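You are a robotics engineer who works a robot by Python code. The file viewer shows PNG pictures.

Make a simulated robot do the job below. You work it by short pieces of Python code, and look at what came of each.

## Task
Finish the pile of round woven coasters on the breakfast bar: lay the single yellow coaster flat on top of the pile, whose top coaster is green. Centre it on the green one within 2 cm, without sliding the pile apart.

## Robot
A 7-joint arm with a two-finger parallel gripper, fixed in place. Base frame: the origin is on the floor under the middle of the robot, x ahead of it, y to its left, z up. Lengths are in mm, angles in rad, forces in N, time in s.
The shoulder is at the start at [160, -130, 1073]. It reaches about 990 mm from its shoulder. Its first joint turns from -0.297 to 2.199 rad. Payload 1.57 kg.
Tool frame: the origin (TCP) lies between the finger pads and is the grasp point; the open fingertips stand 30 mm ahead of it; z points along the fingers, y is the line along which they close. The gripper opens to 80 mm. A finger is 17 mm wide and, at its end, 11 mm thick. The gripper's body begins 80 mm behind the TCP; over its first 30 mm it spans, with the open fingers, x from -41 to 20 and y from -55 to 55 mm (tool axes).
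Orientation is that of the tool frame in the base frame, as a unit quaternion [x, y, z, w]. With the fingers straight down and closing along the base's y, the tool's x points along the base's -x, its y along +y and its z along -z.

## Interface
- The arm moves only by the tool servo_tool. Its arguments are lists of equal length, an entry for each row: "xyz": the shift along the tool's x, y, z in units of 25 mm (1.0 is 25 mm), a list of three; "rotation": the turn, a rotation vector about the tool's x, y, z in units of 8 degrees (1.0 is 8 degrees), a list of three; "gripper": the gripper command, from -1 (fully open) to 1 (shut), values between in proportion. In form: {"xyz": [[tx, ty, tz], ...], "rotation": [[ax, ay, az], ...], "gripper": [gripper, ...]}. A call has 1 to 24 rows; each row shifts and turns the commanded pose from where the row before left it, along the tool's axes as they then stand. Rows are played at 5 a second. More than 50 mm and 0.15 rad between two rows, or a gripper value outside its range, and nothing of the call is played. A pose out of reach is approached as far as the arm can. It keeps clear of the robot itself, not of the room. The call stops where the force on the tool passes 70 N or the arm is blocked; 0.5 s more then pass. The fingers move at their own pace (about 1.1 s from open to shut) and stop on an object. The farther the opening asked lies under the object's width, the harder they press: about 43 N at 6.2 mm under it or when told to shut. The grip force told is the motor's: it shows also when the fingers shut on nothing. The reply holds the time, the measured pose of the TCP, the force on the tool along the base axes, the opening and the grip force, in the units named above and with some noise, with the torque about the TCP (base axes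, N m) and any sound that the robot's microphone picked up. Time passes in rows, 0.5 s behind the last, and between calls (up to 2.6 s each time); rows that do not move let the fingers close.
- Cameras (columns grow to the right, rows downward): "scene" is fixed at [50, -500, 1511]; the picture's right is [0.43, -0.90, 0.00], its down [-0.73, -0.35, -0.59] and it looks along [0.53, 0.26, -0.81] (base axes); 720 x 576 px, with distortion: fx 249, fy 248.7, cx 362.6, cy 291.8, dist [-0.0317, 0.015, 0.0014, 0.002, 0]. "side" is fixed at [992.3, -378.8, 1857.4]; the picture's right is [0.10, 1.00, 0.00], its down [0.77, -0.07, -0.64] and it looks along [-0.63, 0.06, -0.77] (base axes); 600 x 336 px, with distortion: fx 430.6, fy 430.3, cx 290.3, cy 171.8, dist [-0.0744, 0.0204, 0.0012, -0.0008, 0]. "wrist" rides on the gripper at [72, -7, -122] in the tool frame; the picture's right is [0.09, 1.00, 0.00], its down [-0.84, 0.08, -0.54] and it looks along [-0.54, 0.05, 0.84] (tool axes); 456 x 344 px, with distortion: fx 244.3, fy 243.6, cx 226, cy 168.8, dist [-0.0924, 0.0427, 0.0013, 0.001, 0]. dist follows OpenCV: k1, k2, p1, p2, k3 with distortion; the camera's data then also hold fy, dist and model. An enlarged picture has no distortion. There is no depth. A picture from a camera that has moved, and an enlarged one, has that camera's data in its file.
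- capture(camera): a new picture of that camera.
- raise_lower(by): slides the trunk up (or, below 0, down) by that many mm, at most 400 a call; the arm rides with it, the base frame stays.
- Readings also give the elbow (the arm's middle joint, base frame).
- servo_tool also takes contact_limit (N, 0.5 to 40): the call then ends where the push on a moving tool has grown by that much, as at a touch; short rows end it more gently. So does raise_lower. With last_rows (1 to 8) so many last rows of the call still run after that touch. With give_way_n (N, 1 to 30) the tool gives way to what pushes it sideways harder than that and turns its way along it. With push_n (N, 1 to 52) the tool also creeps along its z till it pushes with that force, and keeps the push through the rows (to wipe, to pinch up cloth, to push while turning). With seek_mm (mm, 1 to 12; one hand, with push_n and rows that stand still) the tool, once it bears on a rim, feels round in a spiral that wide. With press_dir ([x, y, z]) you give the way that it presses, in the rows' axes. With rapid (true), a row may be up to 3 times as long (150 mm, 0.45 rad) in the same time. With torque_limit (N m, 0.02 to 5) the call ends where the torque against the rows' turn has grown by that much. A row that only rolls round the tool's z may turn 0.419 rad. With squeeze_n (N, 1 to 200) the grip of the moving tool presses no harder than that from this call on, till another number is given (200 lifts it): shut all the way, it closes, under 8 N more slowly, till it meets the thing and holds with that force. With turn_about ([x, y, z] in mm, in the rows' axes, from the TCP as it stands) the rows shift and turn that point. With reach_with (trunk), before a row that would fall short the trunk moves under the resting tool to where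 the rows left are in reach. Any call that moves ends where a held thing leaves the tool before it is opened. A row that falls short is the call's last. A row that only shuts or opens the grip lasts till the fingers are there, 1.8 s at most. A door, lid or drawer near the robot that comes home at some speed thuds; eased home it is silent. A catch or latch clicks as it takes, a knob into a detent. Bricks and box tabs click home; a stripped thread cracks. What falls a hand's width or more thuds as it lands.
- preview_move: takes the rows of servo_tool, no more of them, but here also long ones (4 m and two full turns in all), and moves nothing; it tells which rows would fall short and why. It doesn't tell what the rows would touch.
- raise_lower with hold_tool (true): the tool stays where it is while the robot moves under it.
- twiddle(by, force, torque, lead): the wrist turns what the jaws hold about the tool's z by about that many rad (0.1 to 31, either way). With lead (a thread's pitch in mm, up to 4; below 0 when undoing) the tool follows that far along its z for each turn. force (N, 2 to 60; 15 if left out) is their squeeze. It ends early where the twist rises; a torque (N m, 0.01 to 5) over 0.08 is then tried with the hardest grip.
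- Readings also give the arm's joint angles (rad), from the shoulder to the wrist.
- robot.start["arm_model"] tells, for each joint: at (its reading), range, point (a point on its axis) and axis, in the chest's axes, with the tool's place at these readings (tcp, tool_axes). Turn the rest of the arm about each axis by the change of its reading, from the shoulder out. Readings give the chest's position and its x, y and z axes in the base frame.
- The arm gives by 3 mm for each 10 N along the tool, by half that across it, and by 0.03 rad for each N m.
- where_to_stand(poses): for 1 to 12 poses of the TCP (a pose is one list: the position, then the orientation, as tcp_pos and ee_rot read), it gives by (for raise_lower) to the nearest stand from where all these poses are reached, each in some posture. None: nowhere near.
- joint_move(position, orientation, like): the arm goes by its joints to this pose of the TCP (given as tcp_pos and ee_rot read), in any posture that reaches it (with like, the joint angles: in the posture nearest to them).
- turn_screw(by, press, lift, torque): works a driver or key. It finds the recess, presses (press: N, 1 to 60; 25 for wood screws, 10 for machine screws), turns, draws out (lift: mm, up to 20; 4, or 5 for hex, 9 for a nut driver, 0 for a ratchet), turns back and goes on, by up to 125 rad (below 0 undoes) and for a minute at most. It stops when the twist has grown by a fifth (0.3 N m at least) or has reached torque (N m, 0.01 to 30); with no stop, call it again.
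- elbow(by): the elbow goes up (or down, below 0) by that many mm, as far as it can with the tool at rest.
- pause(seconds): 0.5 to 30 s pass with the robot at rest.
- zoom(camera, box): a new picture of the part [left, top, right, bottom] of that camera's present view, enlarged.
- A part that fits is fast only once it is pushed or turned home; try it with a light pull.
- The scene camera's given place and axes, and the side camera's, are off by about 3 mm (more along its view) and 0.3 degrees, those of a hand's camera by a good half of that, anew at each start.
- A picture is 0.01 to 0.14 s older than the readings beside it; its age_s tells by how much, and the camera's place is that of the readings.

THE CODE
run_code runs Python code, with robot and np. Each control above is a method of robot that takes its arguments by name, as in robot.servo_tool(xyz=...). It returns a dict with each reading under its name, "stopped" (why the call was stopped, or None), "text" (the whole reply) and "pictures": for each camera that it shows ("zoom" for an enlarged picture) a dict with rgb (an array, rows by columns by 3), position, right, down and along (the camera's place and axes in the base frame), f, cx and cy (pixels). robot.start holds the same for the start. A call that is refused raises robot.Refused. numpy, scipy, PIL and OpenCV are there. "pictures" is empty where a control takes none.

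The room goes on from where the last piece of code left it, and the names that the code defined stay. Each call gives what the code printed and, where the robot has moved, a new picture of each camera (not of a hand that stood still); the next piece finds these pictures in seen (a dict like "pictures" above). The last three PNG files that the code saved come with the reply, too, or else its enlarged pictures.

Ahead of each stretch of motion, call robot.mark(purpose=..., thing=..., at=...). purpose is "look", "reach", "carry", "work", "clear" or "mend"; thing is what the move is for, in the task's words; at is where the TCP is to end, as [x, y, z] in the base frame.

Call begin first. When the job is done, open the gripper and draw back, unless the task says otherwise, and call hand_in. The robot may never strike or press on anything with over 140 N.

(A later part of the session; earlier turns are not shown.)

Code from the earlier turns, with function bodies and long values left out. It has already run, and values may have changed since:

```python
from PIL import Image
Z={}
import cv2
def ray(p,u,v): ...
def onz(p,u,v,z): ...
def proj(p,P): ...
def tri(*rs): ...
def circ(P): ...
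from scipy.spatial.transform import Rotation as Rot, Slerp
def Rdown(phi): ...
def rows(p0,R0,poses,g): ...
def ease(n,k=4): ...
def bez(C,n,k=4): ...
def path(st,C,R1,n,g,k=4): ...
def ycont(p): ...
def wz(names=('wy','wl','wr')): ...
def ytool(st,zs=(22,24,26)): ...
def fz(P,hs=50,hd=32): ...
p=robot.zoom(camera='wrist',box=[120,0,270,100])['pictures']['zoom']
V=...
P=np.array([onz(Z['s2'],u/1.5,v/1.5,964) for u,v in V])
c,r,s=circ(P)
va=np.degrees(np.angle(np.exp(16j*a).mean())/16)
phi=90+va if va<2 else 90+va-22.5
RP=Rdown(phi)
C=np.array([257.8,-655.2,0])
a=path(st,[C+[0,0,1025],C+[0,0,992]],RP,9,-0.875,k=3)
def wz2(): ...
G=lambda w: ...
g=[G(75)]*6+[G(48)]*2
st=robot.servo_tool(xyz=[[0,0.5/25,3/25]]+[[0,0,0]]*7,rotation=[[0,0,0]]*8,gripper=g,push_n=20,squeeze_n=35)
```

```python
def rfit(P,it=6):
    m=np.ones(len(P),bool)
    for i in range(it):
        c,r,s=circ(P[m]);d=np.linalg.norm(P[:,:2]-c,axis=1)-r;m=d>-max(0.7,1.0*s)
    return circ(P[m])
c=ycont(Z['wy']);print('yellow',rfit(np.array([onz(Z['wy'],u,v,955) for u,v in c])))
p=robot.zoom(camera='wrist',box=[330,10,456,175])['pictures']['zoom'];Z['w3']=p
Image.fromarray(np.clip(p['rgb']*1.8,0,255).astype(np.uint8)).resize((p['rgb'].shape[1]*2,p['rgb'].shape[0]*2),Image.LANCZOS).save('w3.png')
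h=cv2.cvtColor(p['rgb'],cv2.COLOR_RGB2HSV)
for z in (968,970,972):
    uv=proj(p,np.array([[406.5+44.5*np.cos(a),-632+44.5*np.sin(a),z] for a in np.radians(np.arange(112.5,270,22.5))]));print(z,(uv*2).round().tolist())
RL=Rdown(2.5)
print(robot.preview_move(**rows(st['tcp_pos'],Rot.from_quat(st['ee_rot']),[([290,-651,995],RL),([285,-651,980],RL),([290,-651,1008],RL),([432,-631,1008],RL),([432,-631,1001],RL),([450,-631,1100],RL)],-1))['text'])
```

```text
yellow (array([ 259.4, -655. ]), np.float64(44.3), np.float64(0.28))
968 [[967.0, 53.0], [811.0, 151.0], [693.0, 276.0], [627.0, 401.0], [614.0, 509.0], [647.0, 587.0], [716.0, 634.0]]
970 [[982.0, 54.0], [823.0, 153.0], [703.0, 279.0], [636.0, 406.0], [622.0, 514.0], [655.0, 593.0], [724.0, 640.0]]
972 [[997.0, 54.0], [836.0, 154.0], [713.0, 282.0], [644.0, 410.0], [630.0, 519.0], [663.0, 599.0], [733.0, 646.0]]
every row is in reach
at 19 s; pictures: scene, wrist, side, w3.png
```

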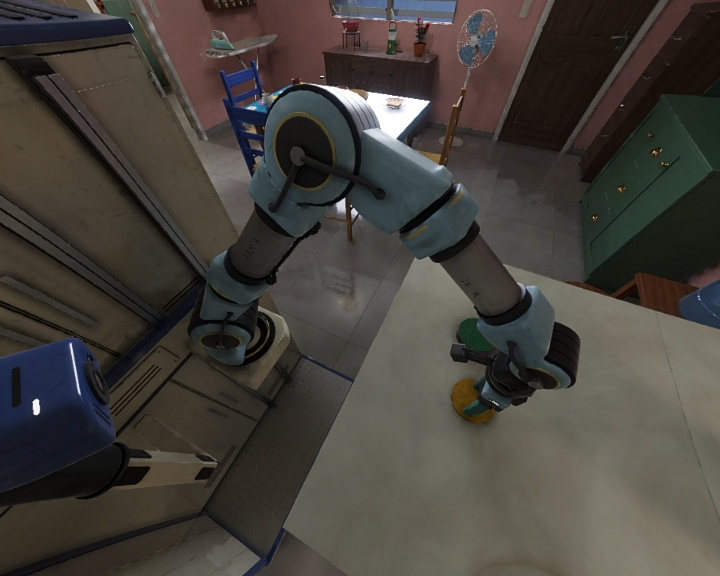

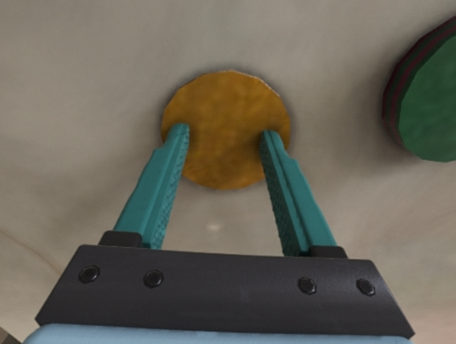

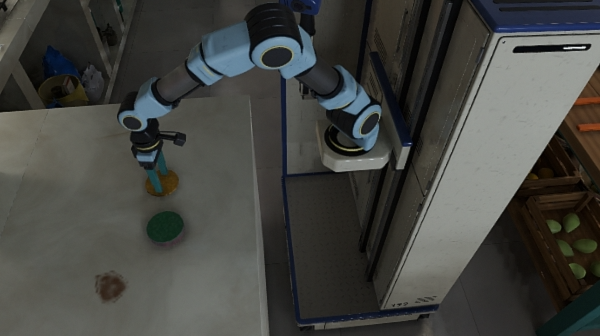

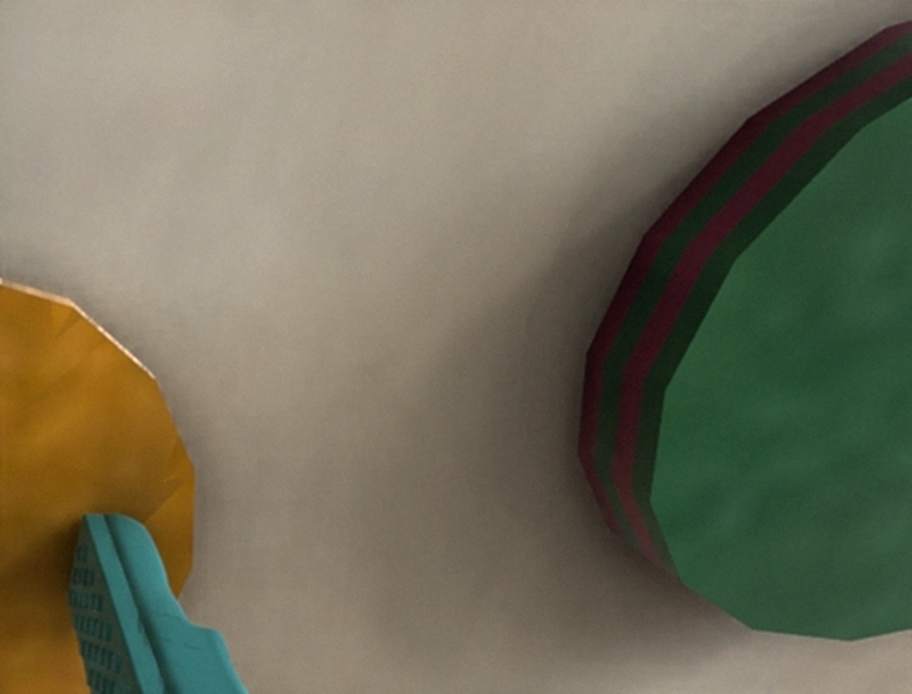

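```python
Vt=[(862,128),(736,259),(666,388),(651,500),(682,580),(753,629),(853,640)];Vb=[(748,118),(644,235),(587,353),(579,454)]
for z in (968,970,972):
    Pt=np.array([onz(Z['w3'],u/2,v/2,z) for u,v in Vt]);print(z,circ(Pt),(Pt[:4,:2]-np.array([onz(Z['w3'],u/2,v/2,950) for u,v in Vb])[:,:2]).mean(0))
xl=RL.apply([1,0,0]);C=np.array([259.0,-655,0]);T=C+33*xl
robot.mark(purpose='mend',thing='yellow coaster',at=[float(T[0]),float(T[1]),980])
p0=np.array(st['tcp_pos']);R0=Rot.from_quat(st['ee_rot']);pc=p0-[0,0,6]   # commanded pose lies under the measured one while pressing
sl=Slerp([0,1],Rot.concatenate([R0,RL]));s=ease(12,2)
poses=[(p0+[0,0,1],R0),(p0+[0,0,7],R0)]+[(np.r_[p0[:2]+(T[:2]-p0[:2])*u,992+5*np.sin(np.pi*u)],sl(min(u,1))) for u in s]
st=robot.servo_tool(**rows(pc,R0,poses,[G(48)]*3+[-1]*11));print(st['text'])
wz2();c=ycont(Z['wy']);print('yellow',rfit(np.array([onz(Z['wy'],u,v,955) for u,v in c])))
```

```text
968 (array([ 412.4, -630.4]), np.float64(45.5), np.float64(0.05)) [ 1.47315969 -0.36361931]
970 (array([ 410.3, -629.7]), np.float64(44.8), np.float64(0.05)) [-0.06261087  0.2198823 ]
972 (array([ 408.2, -629. ]), np.float64(44.2), np.float64(0.04)) [-1.59838144  0.80338391]
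time_s: 22.7
tcp_pos: [292.5, -654.5, 990.5]
ee_rot: [1.0, 0.024, 0.0, -0.003]
force: [0.3, -0.8, 0.8]
ft_torque: [0.01, -0.01, 0.06]
opening: 79.5
grip_force: 0.0
joint angles: [0.733, 0.679, -0.859, 1.705, 0.585, 1.04, 1.3]
elbow: [343.1, -333.7, 1368.9]
joints allow a turn about the tool's z of: [2.094, -5.585]
trunk travel left (down, up): [-648.0, 142.0]
chest position: [160.7, -1.7, 1073.5]
chest axes: [[1.0, 0.0, -0.0004], [0.0, 1.0, 0.0004], [0.0004, -0.0004, 1.0]]
yellow (array([ 259.5, -652.7]), np.float64(44.2), np.float64(0.37))
at 23 s; pictures: scene, wrist, side, wy.png
```

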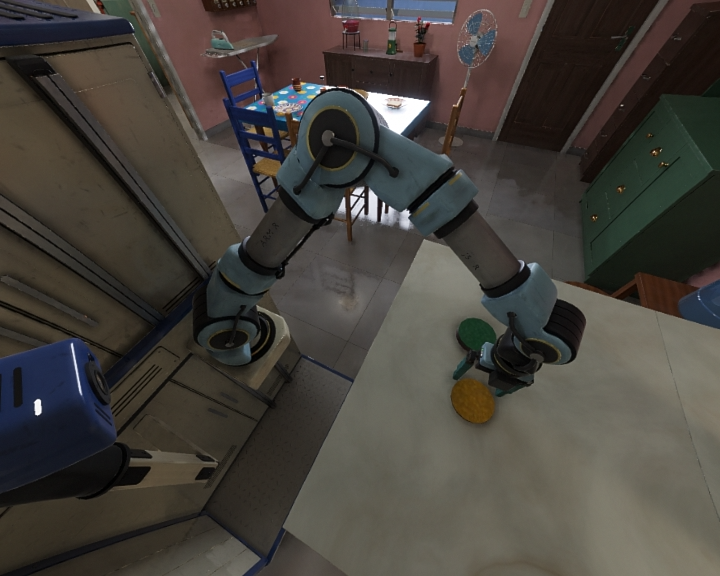

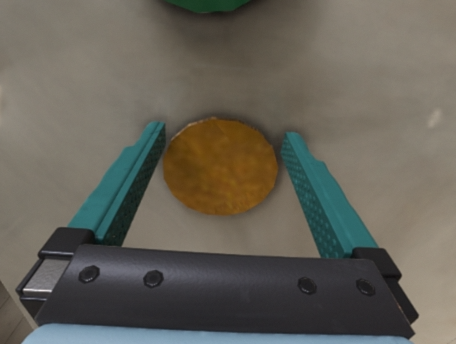

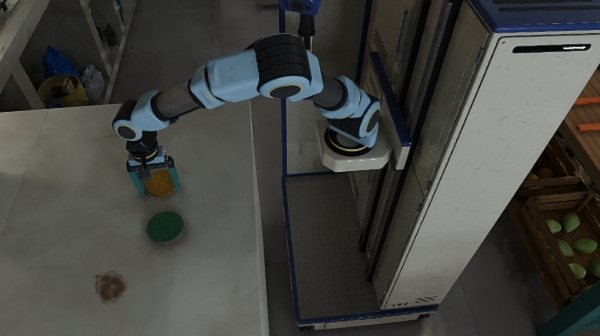

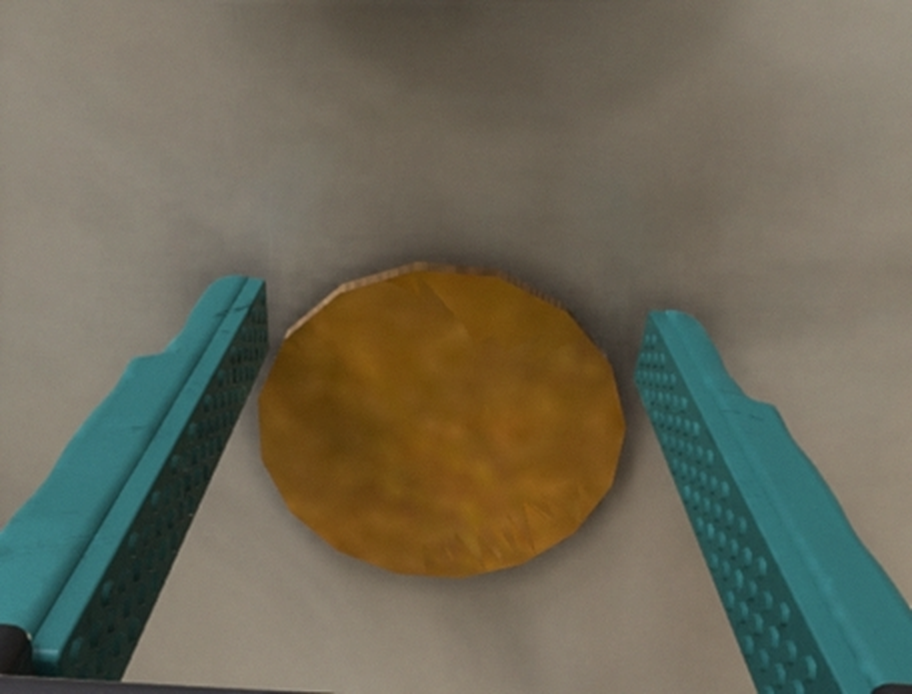

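```python
p0=np.array(st['tcp_pos']);R0=Rot.from_quat(st['ee_rot'])
T=np.array([292.0,-651.0,0])
robot.mark(purpose='mend',thing='yellow coaster',at=[284,-651.3,980])
zs=[987.5,984.5,982.5,981,980,979,978,977,976]
poses=[(np.r_[p0[:2]+(T[:2]-p0[:2])*min(1,(i+1)/1.5),z],R0) for i,z in enumerate(zs)]
st=robot.servo_tool(**rows(p0,R0,poses,-1),contact_limit=3);print(st['text'])
if st['tcp_pos'][2]<981.5:
    st=robot.servo_tool(xyz=[[-2.7/25,0,-0.2/25],[-2.7/25,0,0],[-2.6/25,0,0]],rotation=[[0,0,0]]*3,gripper=[-1]*3);print(st['text'])
def wz3():
    for n,b in {'wy':[130,95,320,240],'wl':[135,115,195,165],'wr':[255,125,315,175]}.items():
        p=robot.zoom(camera='wrist',box=b)['pictures']['zoom']; Z[n]=p
        Image.fromarray(np.clip(p['rgb']*1.5,0,255).astype(np.uint8)).resize((p['rgb'].shape[1]*2,p['rgb'].shape[0]*2),Image.LANCZOS).save(n+'.png')
wz3();c=ycont(Z['wy']);print('yellow',rfit(np.array([onz(Z['wy'],u,v,955) for u,v in c])))
```

```text
time_s: 23.8
tcp_pos: [292.4, -650.3, 984.9]
ee_rot: [1.0, 0.025, -0.001, -0.003]
force: [0.1, 0.1, -0.5]
ft_torque: [-0.01, -0.01, 0.0]
opening: 79.5
grip_force: 0.1
joint angles: [0.73, 0.677, -0.855, 1.723, 0.586, 1.025, 1.295]
elbow: [342.0, -335.6, 1370.0]
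joints allow a turn about the tool's z of: [2.094, -5.585]
trunk travel left (down, up): [-648.0, 142.0]
chest position: [160.7, -1.7, 1073.4]
chest axes: [[1.0, 0.0, -0.0004], [0.0, 1.0, 0.0004], [0.0004, -0.0004, 1.0]]
stopped in row 3: the force on the tool changed by as much as was asked; the commanded pose now lies on the row's line, as far along as the tool got
yellow (array([ 260.8, -653.6]), np.float64(44.1), np.float64(0.41))
at 24 s; pictures: scene, wrist, side, wy.png, wl.png, wr.png
```

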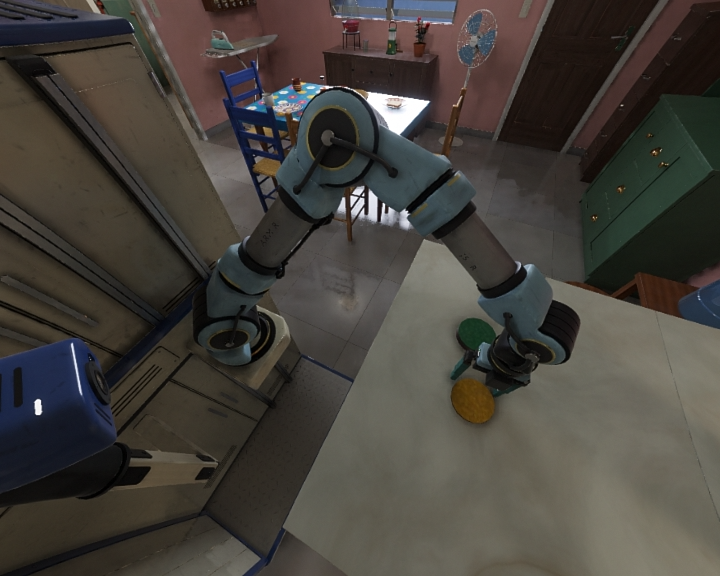

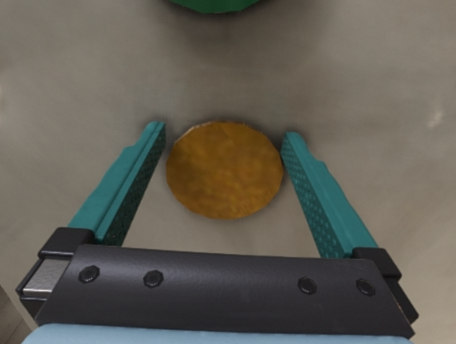

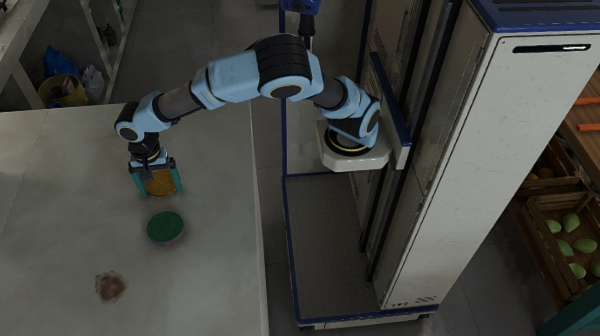

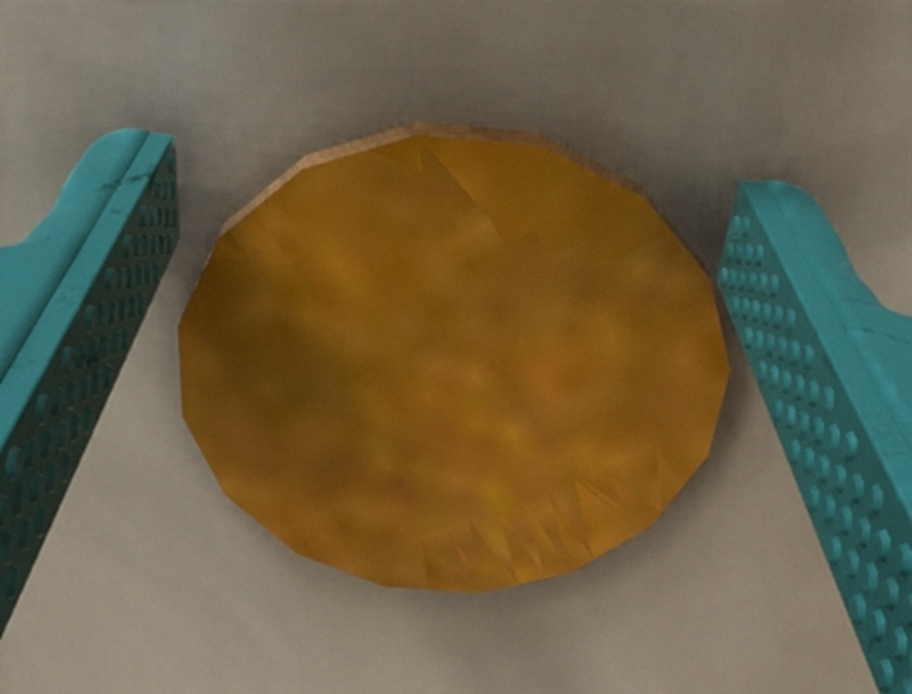

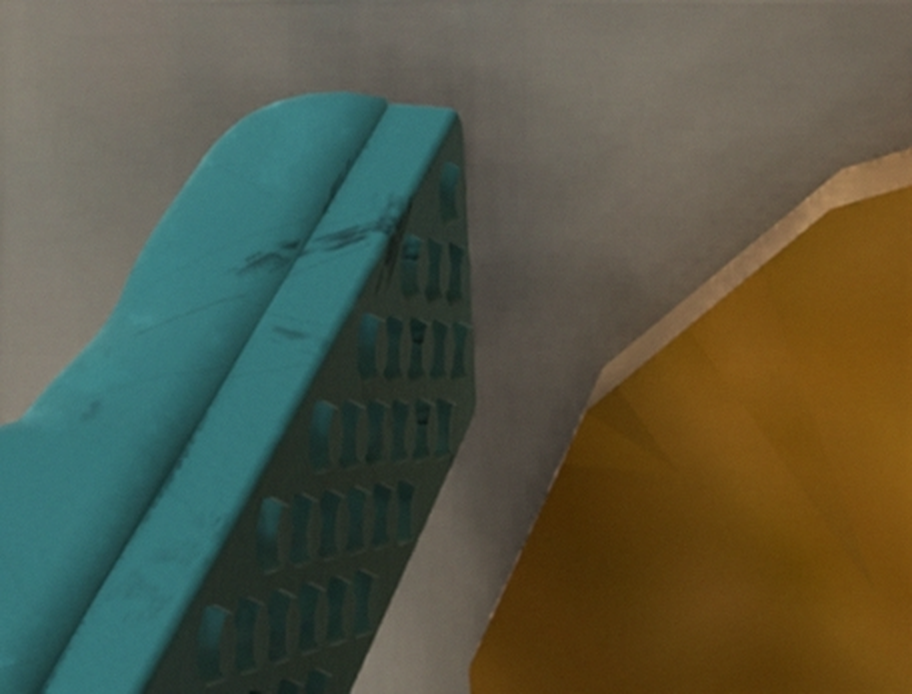

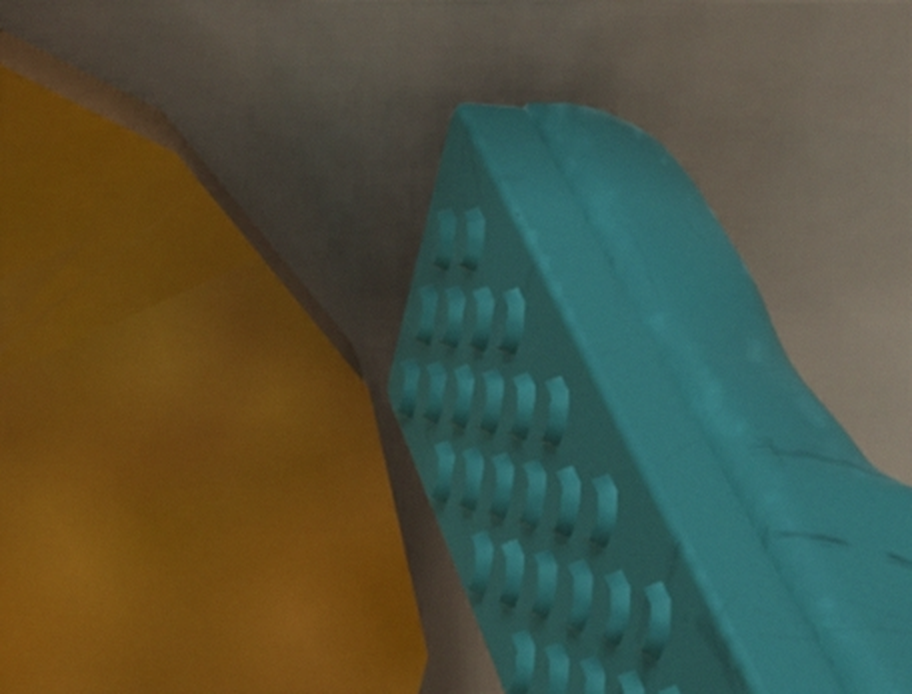

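```python
robot.mark(purpose='mend',thing='yellow coaster',at=[285,-652.5,980])
st=robot.servo_tool(xyz=[[3/25,2/25,-0.3/25],[0,0,1.5/25],[0,0,1.5/25]]+[[0,0,1/25]]*6,rotation=[[0,0,0]]*9,gripper=[-1]*9,contact_limit=3);print(st['text'])
if st['tcp_pos'][2]<981.5:
    st=robot.servo_tool(xyz=[[-3/25,0,-0.2/25],[-3/25,0,0],[-3/25,0,0],[-2/25,0,0]],rotation=[[0,0,0]]*4,gripper=[-1]*4);print(st['text'])
wz3();c=ycont(Z['wy']);print('yellow',rfit(np.array([onz(Z['wy'],u,v,955) for u,v in c])))
```

```text
time_s: 25.9
tcp_pos: [294.8, -652.0, 980.7]
ee_rot: [1.0, 0.025, -0.001, -0.003]
force: [0.0, 0.0, 0.9]
ft_torque: [-0.01, -0.02, 0.02]
opening: 79.5
grip_force: 0.0
joint angles: [0.731, 0.688, -0.848, 1.719, 0.593, 1.018, 1.297]
elbow: [348.2, -338.1, 1368.3]
joints allow a turn about the tool's z of: [2.094, -5.585]
trunk travel left (down, up): [-648.0, 142.0]
chest position: [160.7, -1.7, 1073.4]
chest axes: [[1.0, 0.0, -0.0004], [0.0, 1.0, 0.0004], [0.0004, -0.0004, 1.0]]
stopped in row 8: the force on the tool changed by as much as was asked; the commanded pose now lies on the row's line, as far along as the tool got
time_s: 27.0
tcp_pos: [283.8, -653.0, 980.1]
ee_rot: [1.0, 0.025, 0.0, -0.003]
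force: [0.0, -0.3, -1.1]
ft_torque: [0.01, 0.0, 0.03]
opening: 79.5
grip_force: 0.2
joint angles: [0.75, 0.682, -0.848, 1.726, 0.592, 1.014, 1.276]
elbow: [342.8, -334.6, 1371.0]
joints allow a turn about the tool's z of: [2.094, -5.585]
trunk travel left (down, up): [-648.0, 142.0]
chest position: [160.7, -1.7, 1073.5]
chest axes: [[1.0, 0.0, -0.0003], [0.0, 1.0, 0.0004], [0.0003, -0.0004, 1.0]]
yellow (array([ 256.7, -653.6]), np.float64(44.1), np.float64(0.36))
at 27 s; pictures: scene, wrist, side, wy.png, wl.png, wr.png
```

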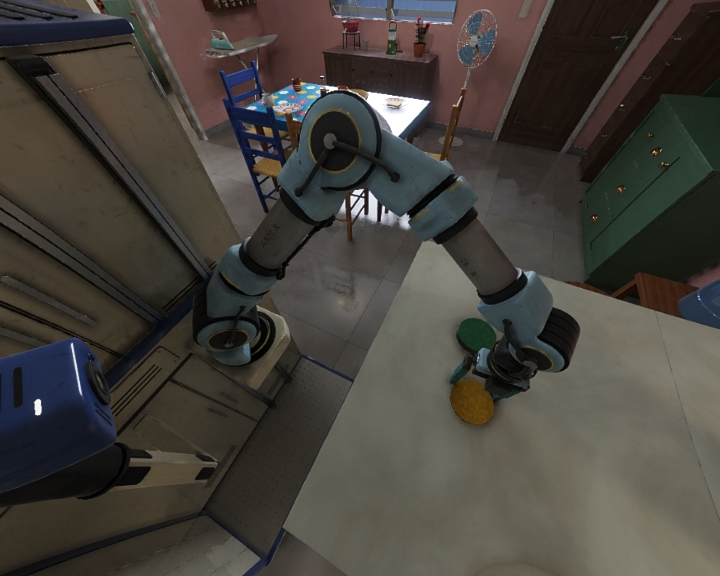

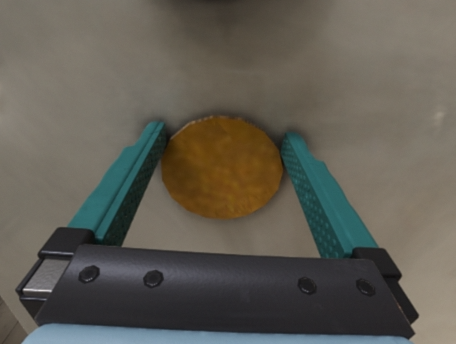

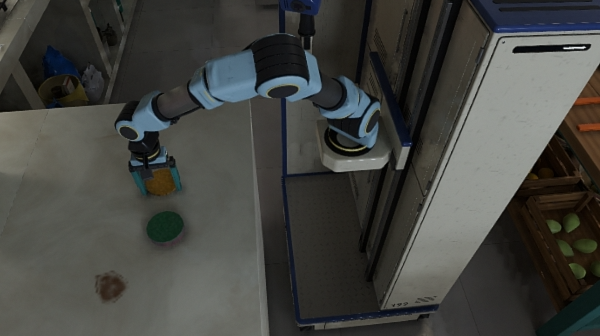

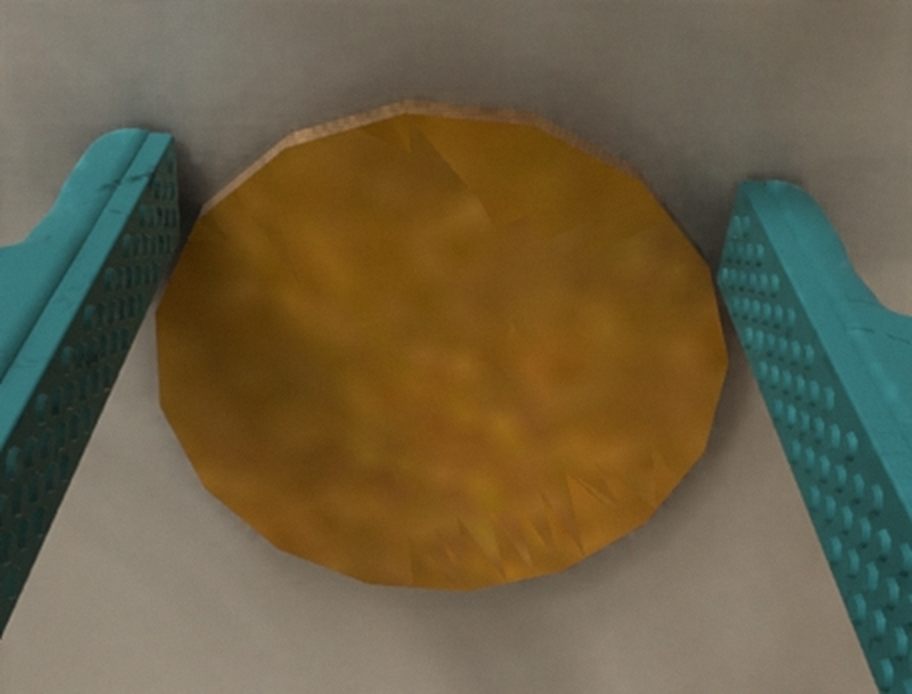

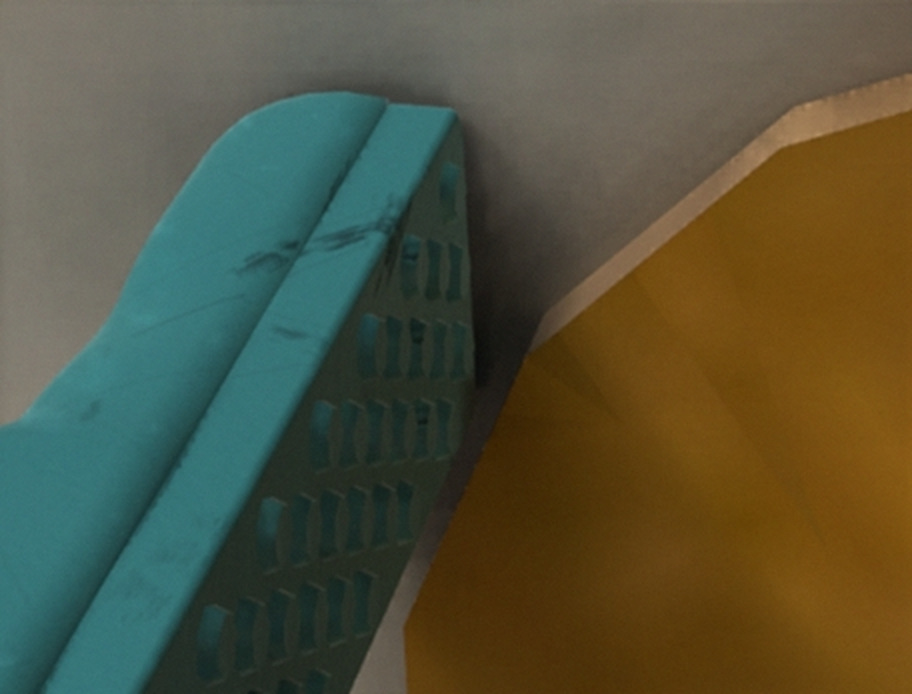

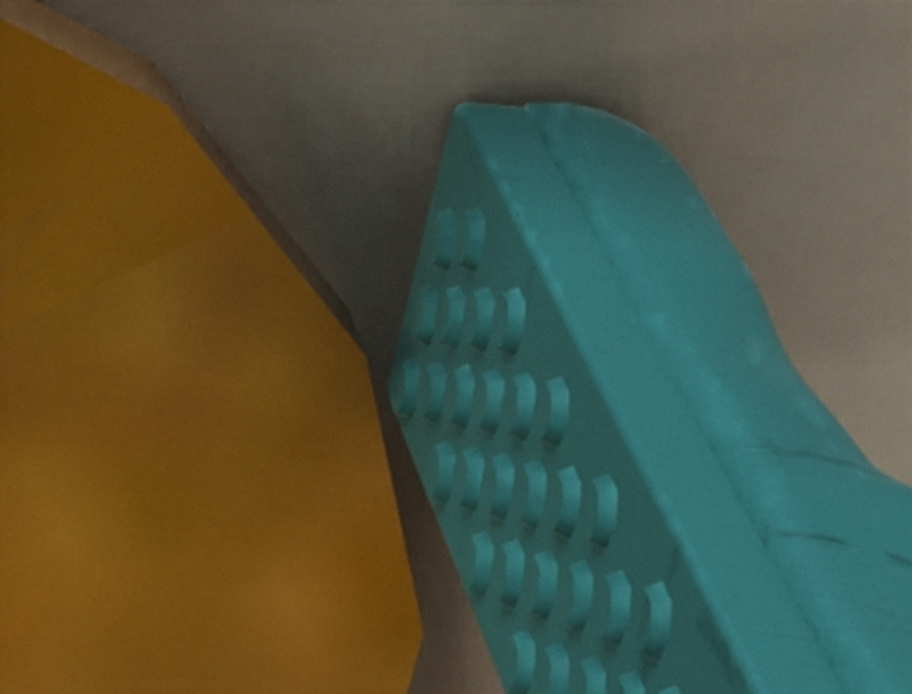

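```python
st=robot.servo_tool(xyz=[[0,0,0]],rotation=[[0,0,0]],gripper=[G(72)],squeeze_n=5);print(st['text'])
wz3();c=ycont(Z['wy']);print('yellow',rfit(np.array([onz(Z['wy'],u,v,955) for u,v in c])))
import shutil;fz([262,-652,966],34,24);shutil.copy('wy.png','wy2.png')
```

```text
time_s: 27.6
tcp_pos: [283.9, -652.5, 980.0]
ee_rot: [1.0, 0.025, -0.001, -0.003]
force: [0.8, -0.9, 2.9]
mean force: [0.25, -0.09, 1.07]
ft_torque: [0.02, 0.05, -0.03]
opening: 77.0
grip_force: 7.7
joint angles: [0.749, 0.682, -0.85, 1.728, 0.59, 1.014, 1.276]
elbow: [342.8, -334.6, 1371.0]
joints allow a turn about the tool's z of: [2.094, -5.585]
trunk travel left (down, up): [-648.0, 142.0]
chest position: [160.7, -1.6, 1073.5]
chest axes: [[1.0, 0.0, -0.0004], [0.0, 1.0, 0.0004], [0.0004, -0.0004, 1.0]]
yellow (array([ 253.3, -654.4]), np.float64(45.7), np.float64(0.43))
at 28 s; pictures: scene, wrist, side, s2.png, d2.png, wy2.png
```

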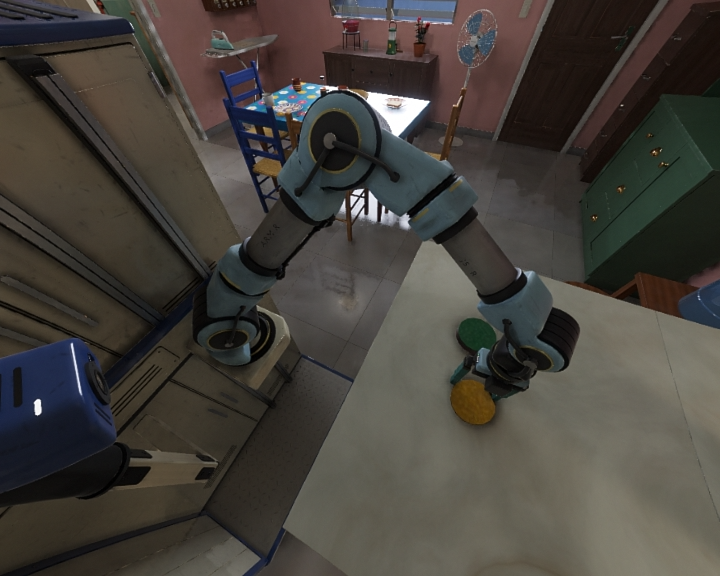

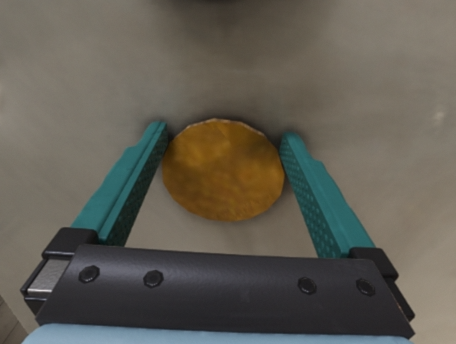

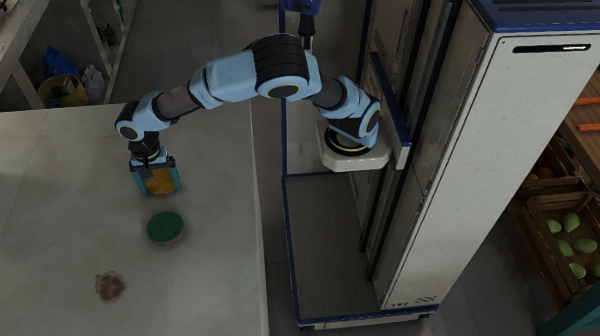

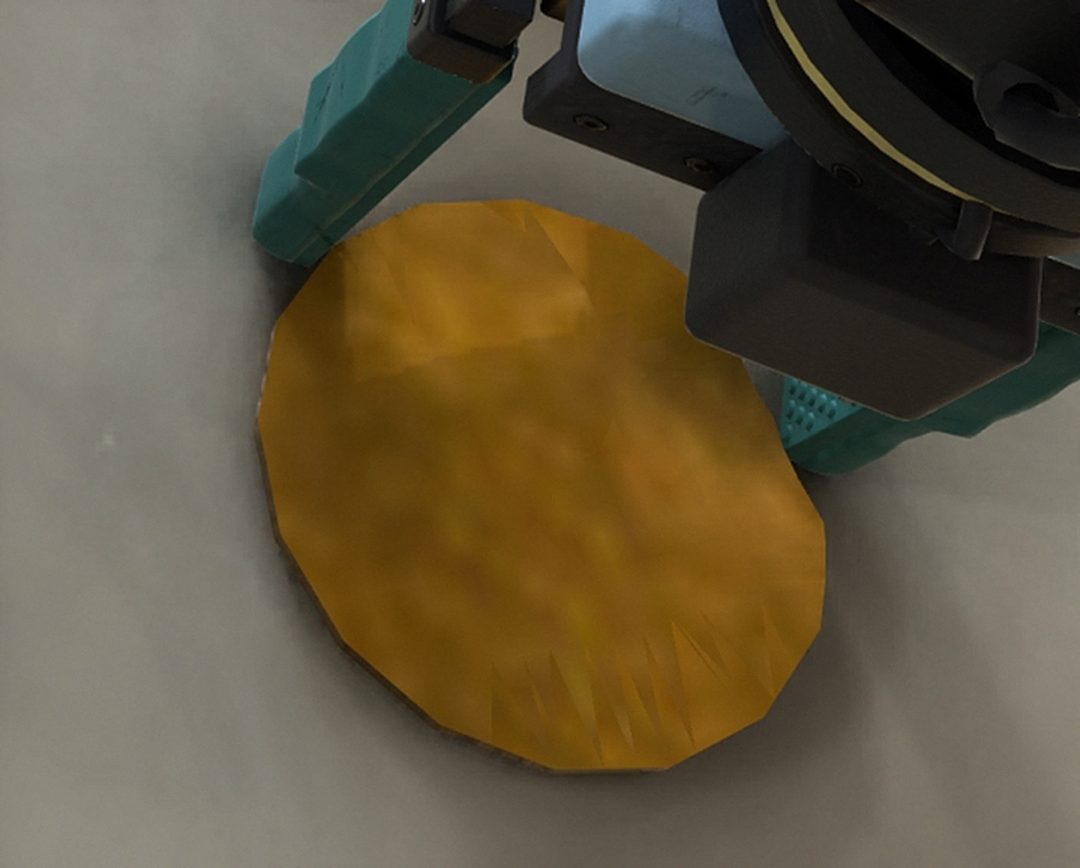

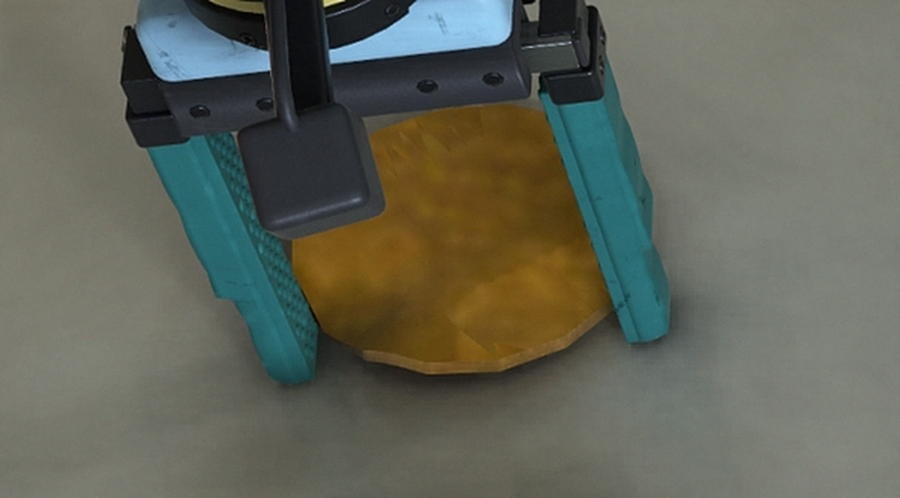

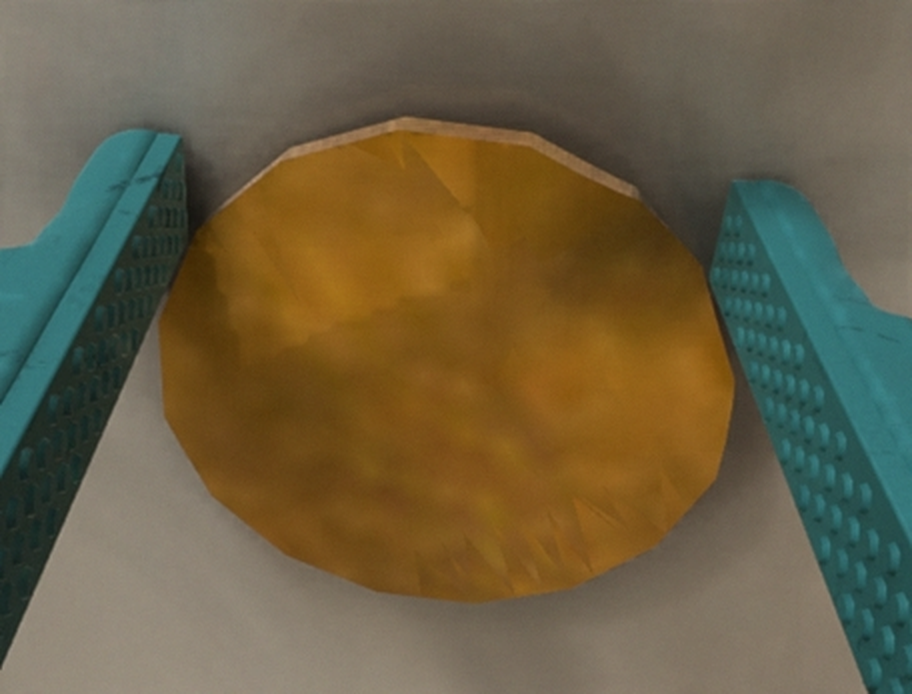

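```python
p0=np.array(st['tcp_pos']);R0=Rot.from_quat(st['ee_rot'])
T=np.array([409.3,-630,0])+27.5*R0.apply([1,0,0])
robot.mark(purpose='carry',thing='yellow coaster',at=[float(T[0]),float(T[1]),1003])
fr=[0,0.03,0.13,0.31,0.53,0.74,0.89,0.97,1,1]
zz=[985,995,1004,1009,1010,1010,1009,1007,1004.5,1003]
poses=[(np.r_[p0[:2]+(T[:2]-p0[:2])*u,z],R0) for u,z in zip(fr,zz)]
poses.append(poses[-1])
st=robot.servo_tool(**rows(p0,R0,poses,[G(72)]*10+[-1]));print(st['text'])
wz3();c=ycont(Z['wy']);print('yellow',rfit(np.array([onz(Z['wy'],u,v,975) for u,v in c])))
fz([409,-630,982],30,26);shutil.copy('wy.png','wy2.png')
```

```text
time_s: 30.7
tcp_pos: [436.7, -630.3, 1002.6]
ee_rot: [1.0, 0.025, -0.002, -0.003]
force: [0.1, -0.7, -0.6]
ft_torque: [0.0, -0.03, 0.02]
opening: 80.2
grip_force: 0.1
joint angles: [0.527, 0.721, -0.834, 1.574, 0.576, 1.117, 1.592]
elbow: [390.7, -298.7, 1358.7]
joints allow a turn about the tool's z of: [1.745, -5.76]
trunk travel left (down, up): [-648.0, 142.0]
chest position: [160.8, -1.6, 1073.5]
chest axes: [[1.0, 0.0, -0.0005], [0.0, 1.0, 0.0004], [0.0005, -0.0004, 1.0]]
yellow (array([ 407.8, -630.3]), np.float64(44.2), np.float64(0.28))
at 31 s; pictures: scene, wrist, side, s2.png, d2.png, wy2.png
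```

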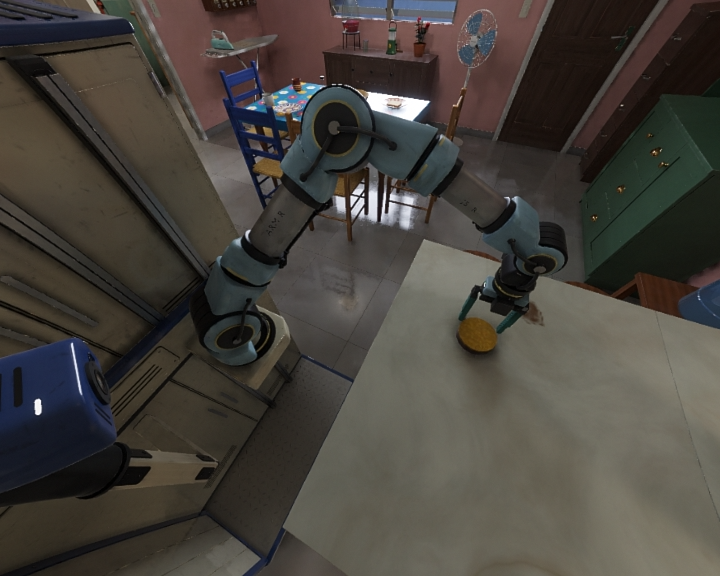

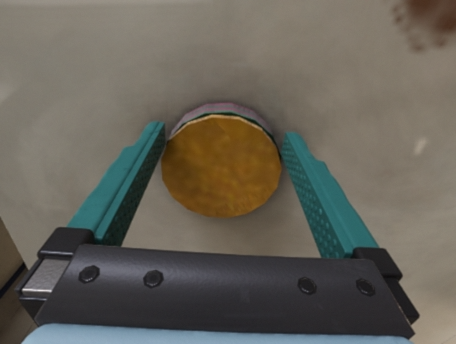

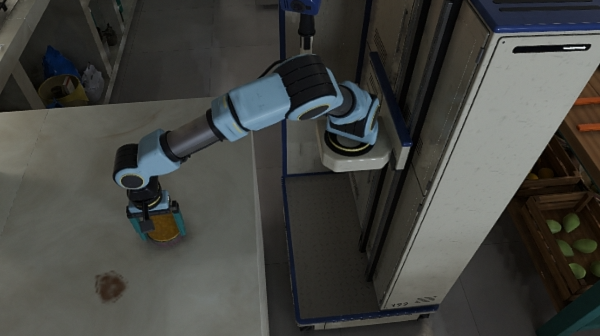

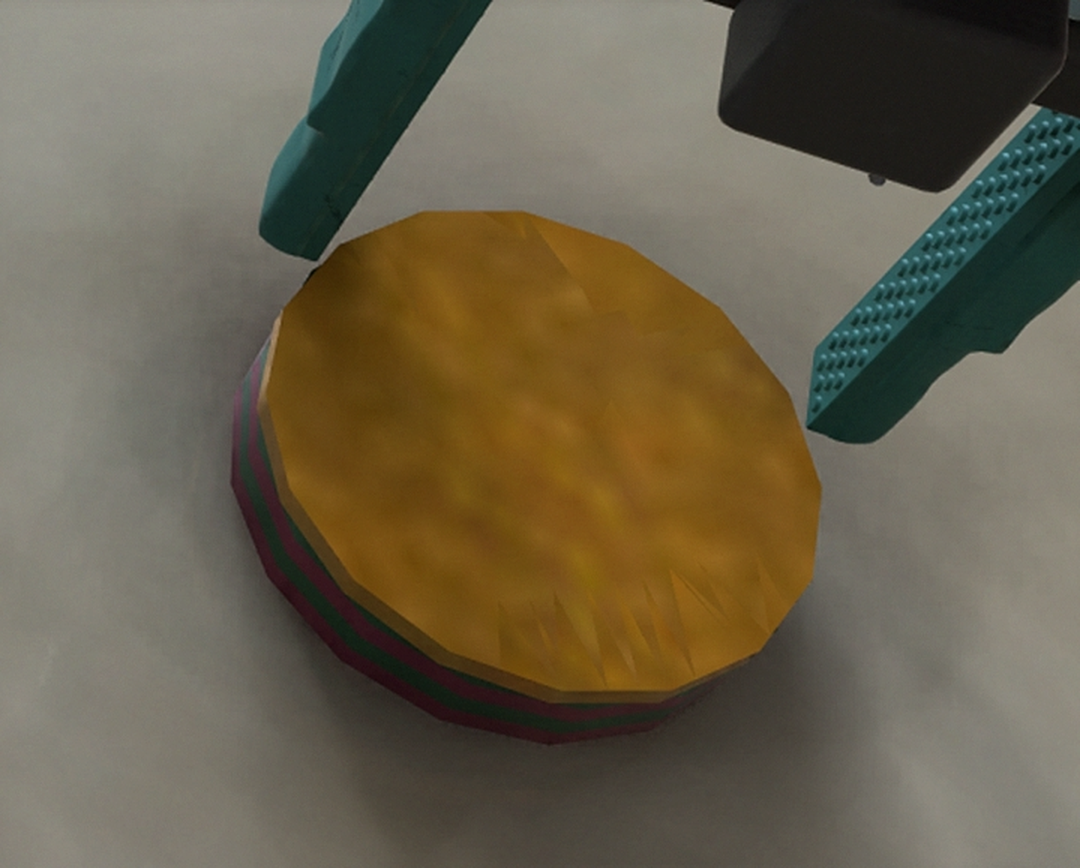

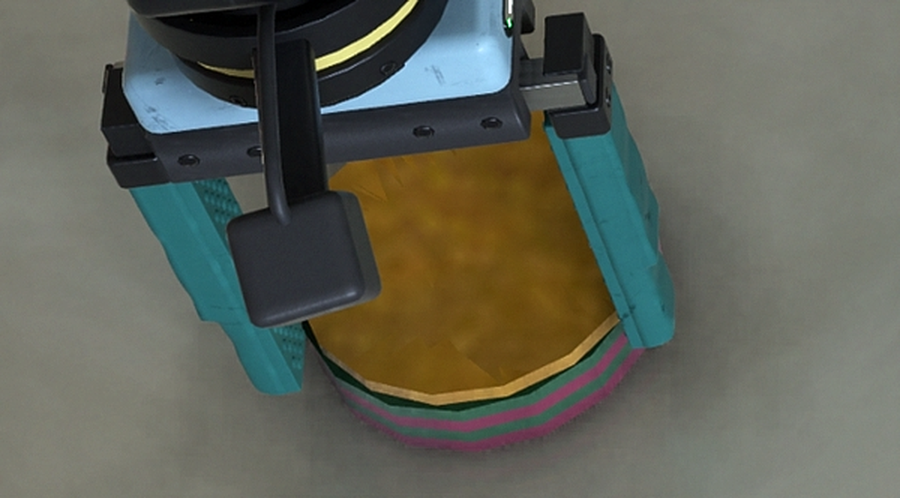

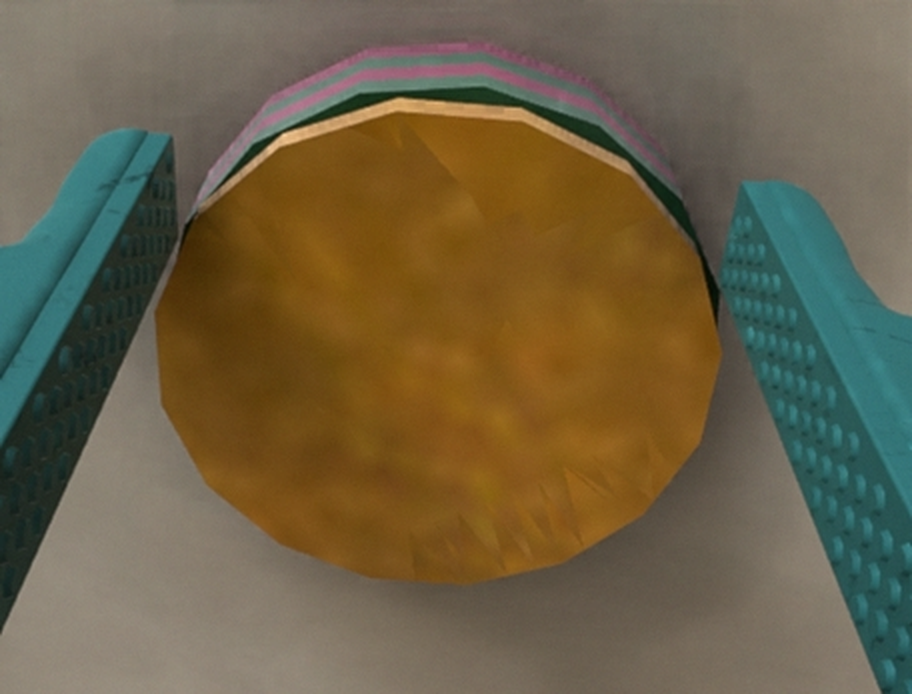

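```python
p0=np.array(st['tcp_pos']);R0=Rot.from_quat(st['ee_rot'])
E=p0+[45,10,115]
robot.mark(purpose='clear',thing='yellow coaster',at=E.tolist())
st=robot.servo_tool(**path(st,[p0+[28,1.4,8],E],R0,8,-1,k=4));print(st['text'])
p=robot.zoom(camera='wrist',box=[150,30,300,160])['pictures']['zoom'];Z['wy']=p
Image.fromarray(np.clip(p['rgb']*1.4,0,255).astype(np.uint8)).resize((912,694),Image.LANCZOS).save('wy.png')
c=ycont(p);print('yellow',rfit(np.array([onz(p,u,v,975) for u,v in c])))
fz([409,-630,982],30,26)
c=ycont(Z['s2']);print('yellow in scene (green was 408.7,-629.1)',rfit(np.array([onz(Z['s2'],u,v,983) for u,v in c])))
```

```text
time_s: 32.8
tcp_pos: [481.3, -619.3, 1117.9]
ee_rot: [1.0, 0.025, -0.002, -0.003]
force: [-0.5, 0.4, -0.6]
ft_torque: [0.02, 0.05, -0.04]
opening: 80.2
grip_force: 0.1
joint angles: [0.463, 0.66, -0.902, 1.333, 0.51, 1.393, 1.74]
elbow: [388.0, -276.3, 1375.6]
joints allow a turn about the tool's z of: [1.571, -5.236]
trunk travel left (down, up): [-648.0, 142.0]
chest position: [160.8, -1.6, 1073.6]
chest axes: [[1.0, 0.0, -0.0005], [0.0, 1.0, 0.0004], [0.0005, -0.0004, 1.0]]
yellow (array([ 408.7, -629.7]), np.float64(44.1), np.float64(0.32))
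yellow in scene (green was 408.7,-629.1) (array([ 404.9, -628.5]), np.float64(44.9), np.float64(0.41))
at 33 s; pictures: scene, wrist, side, wy.png, s2.png, d2.png
```

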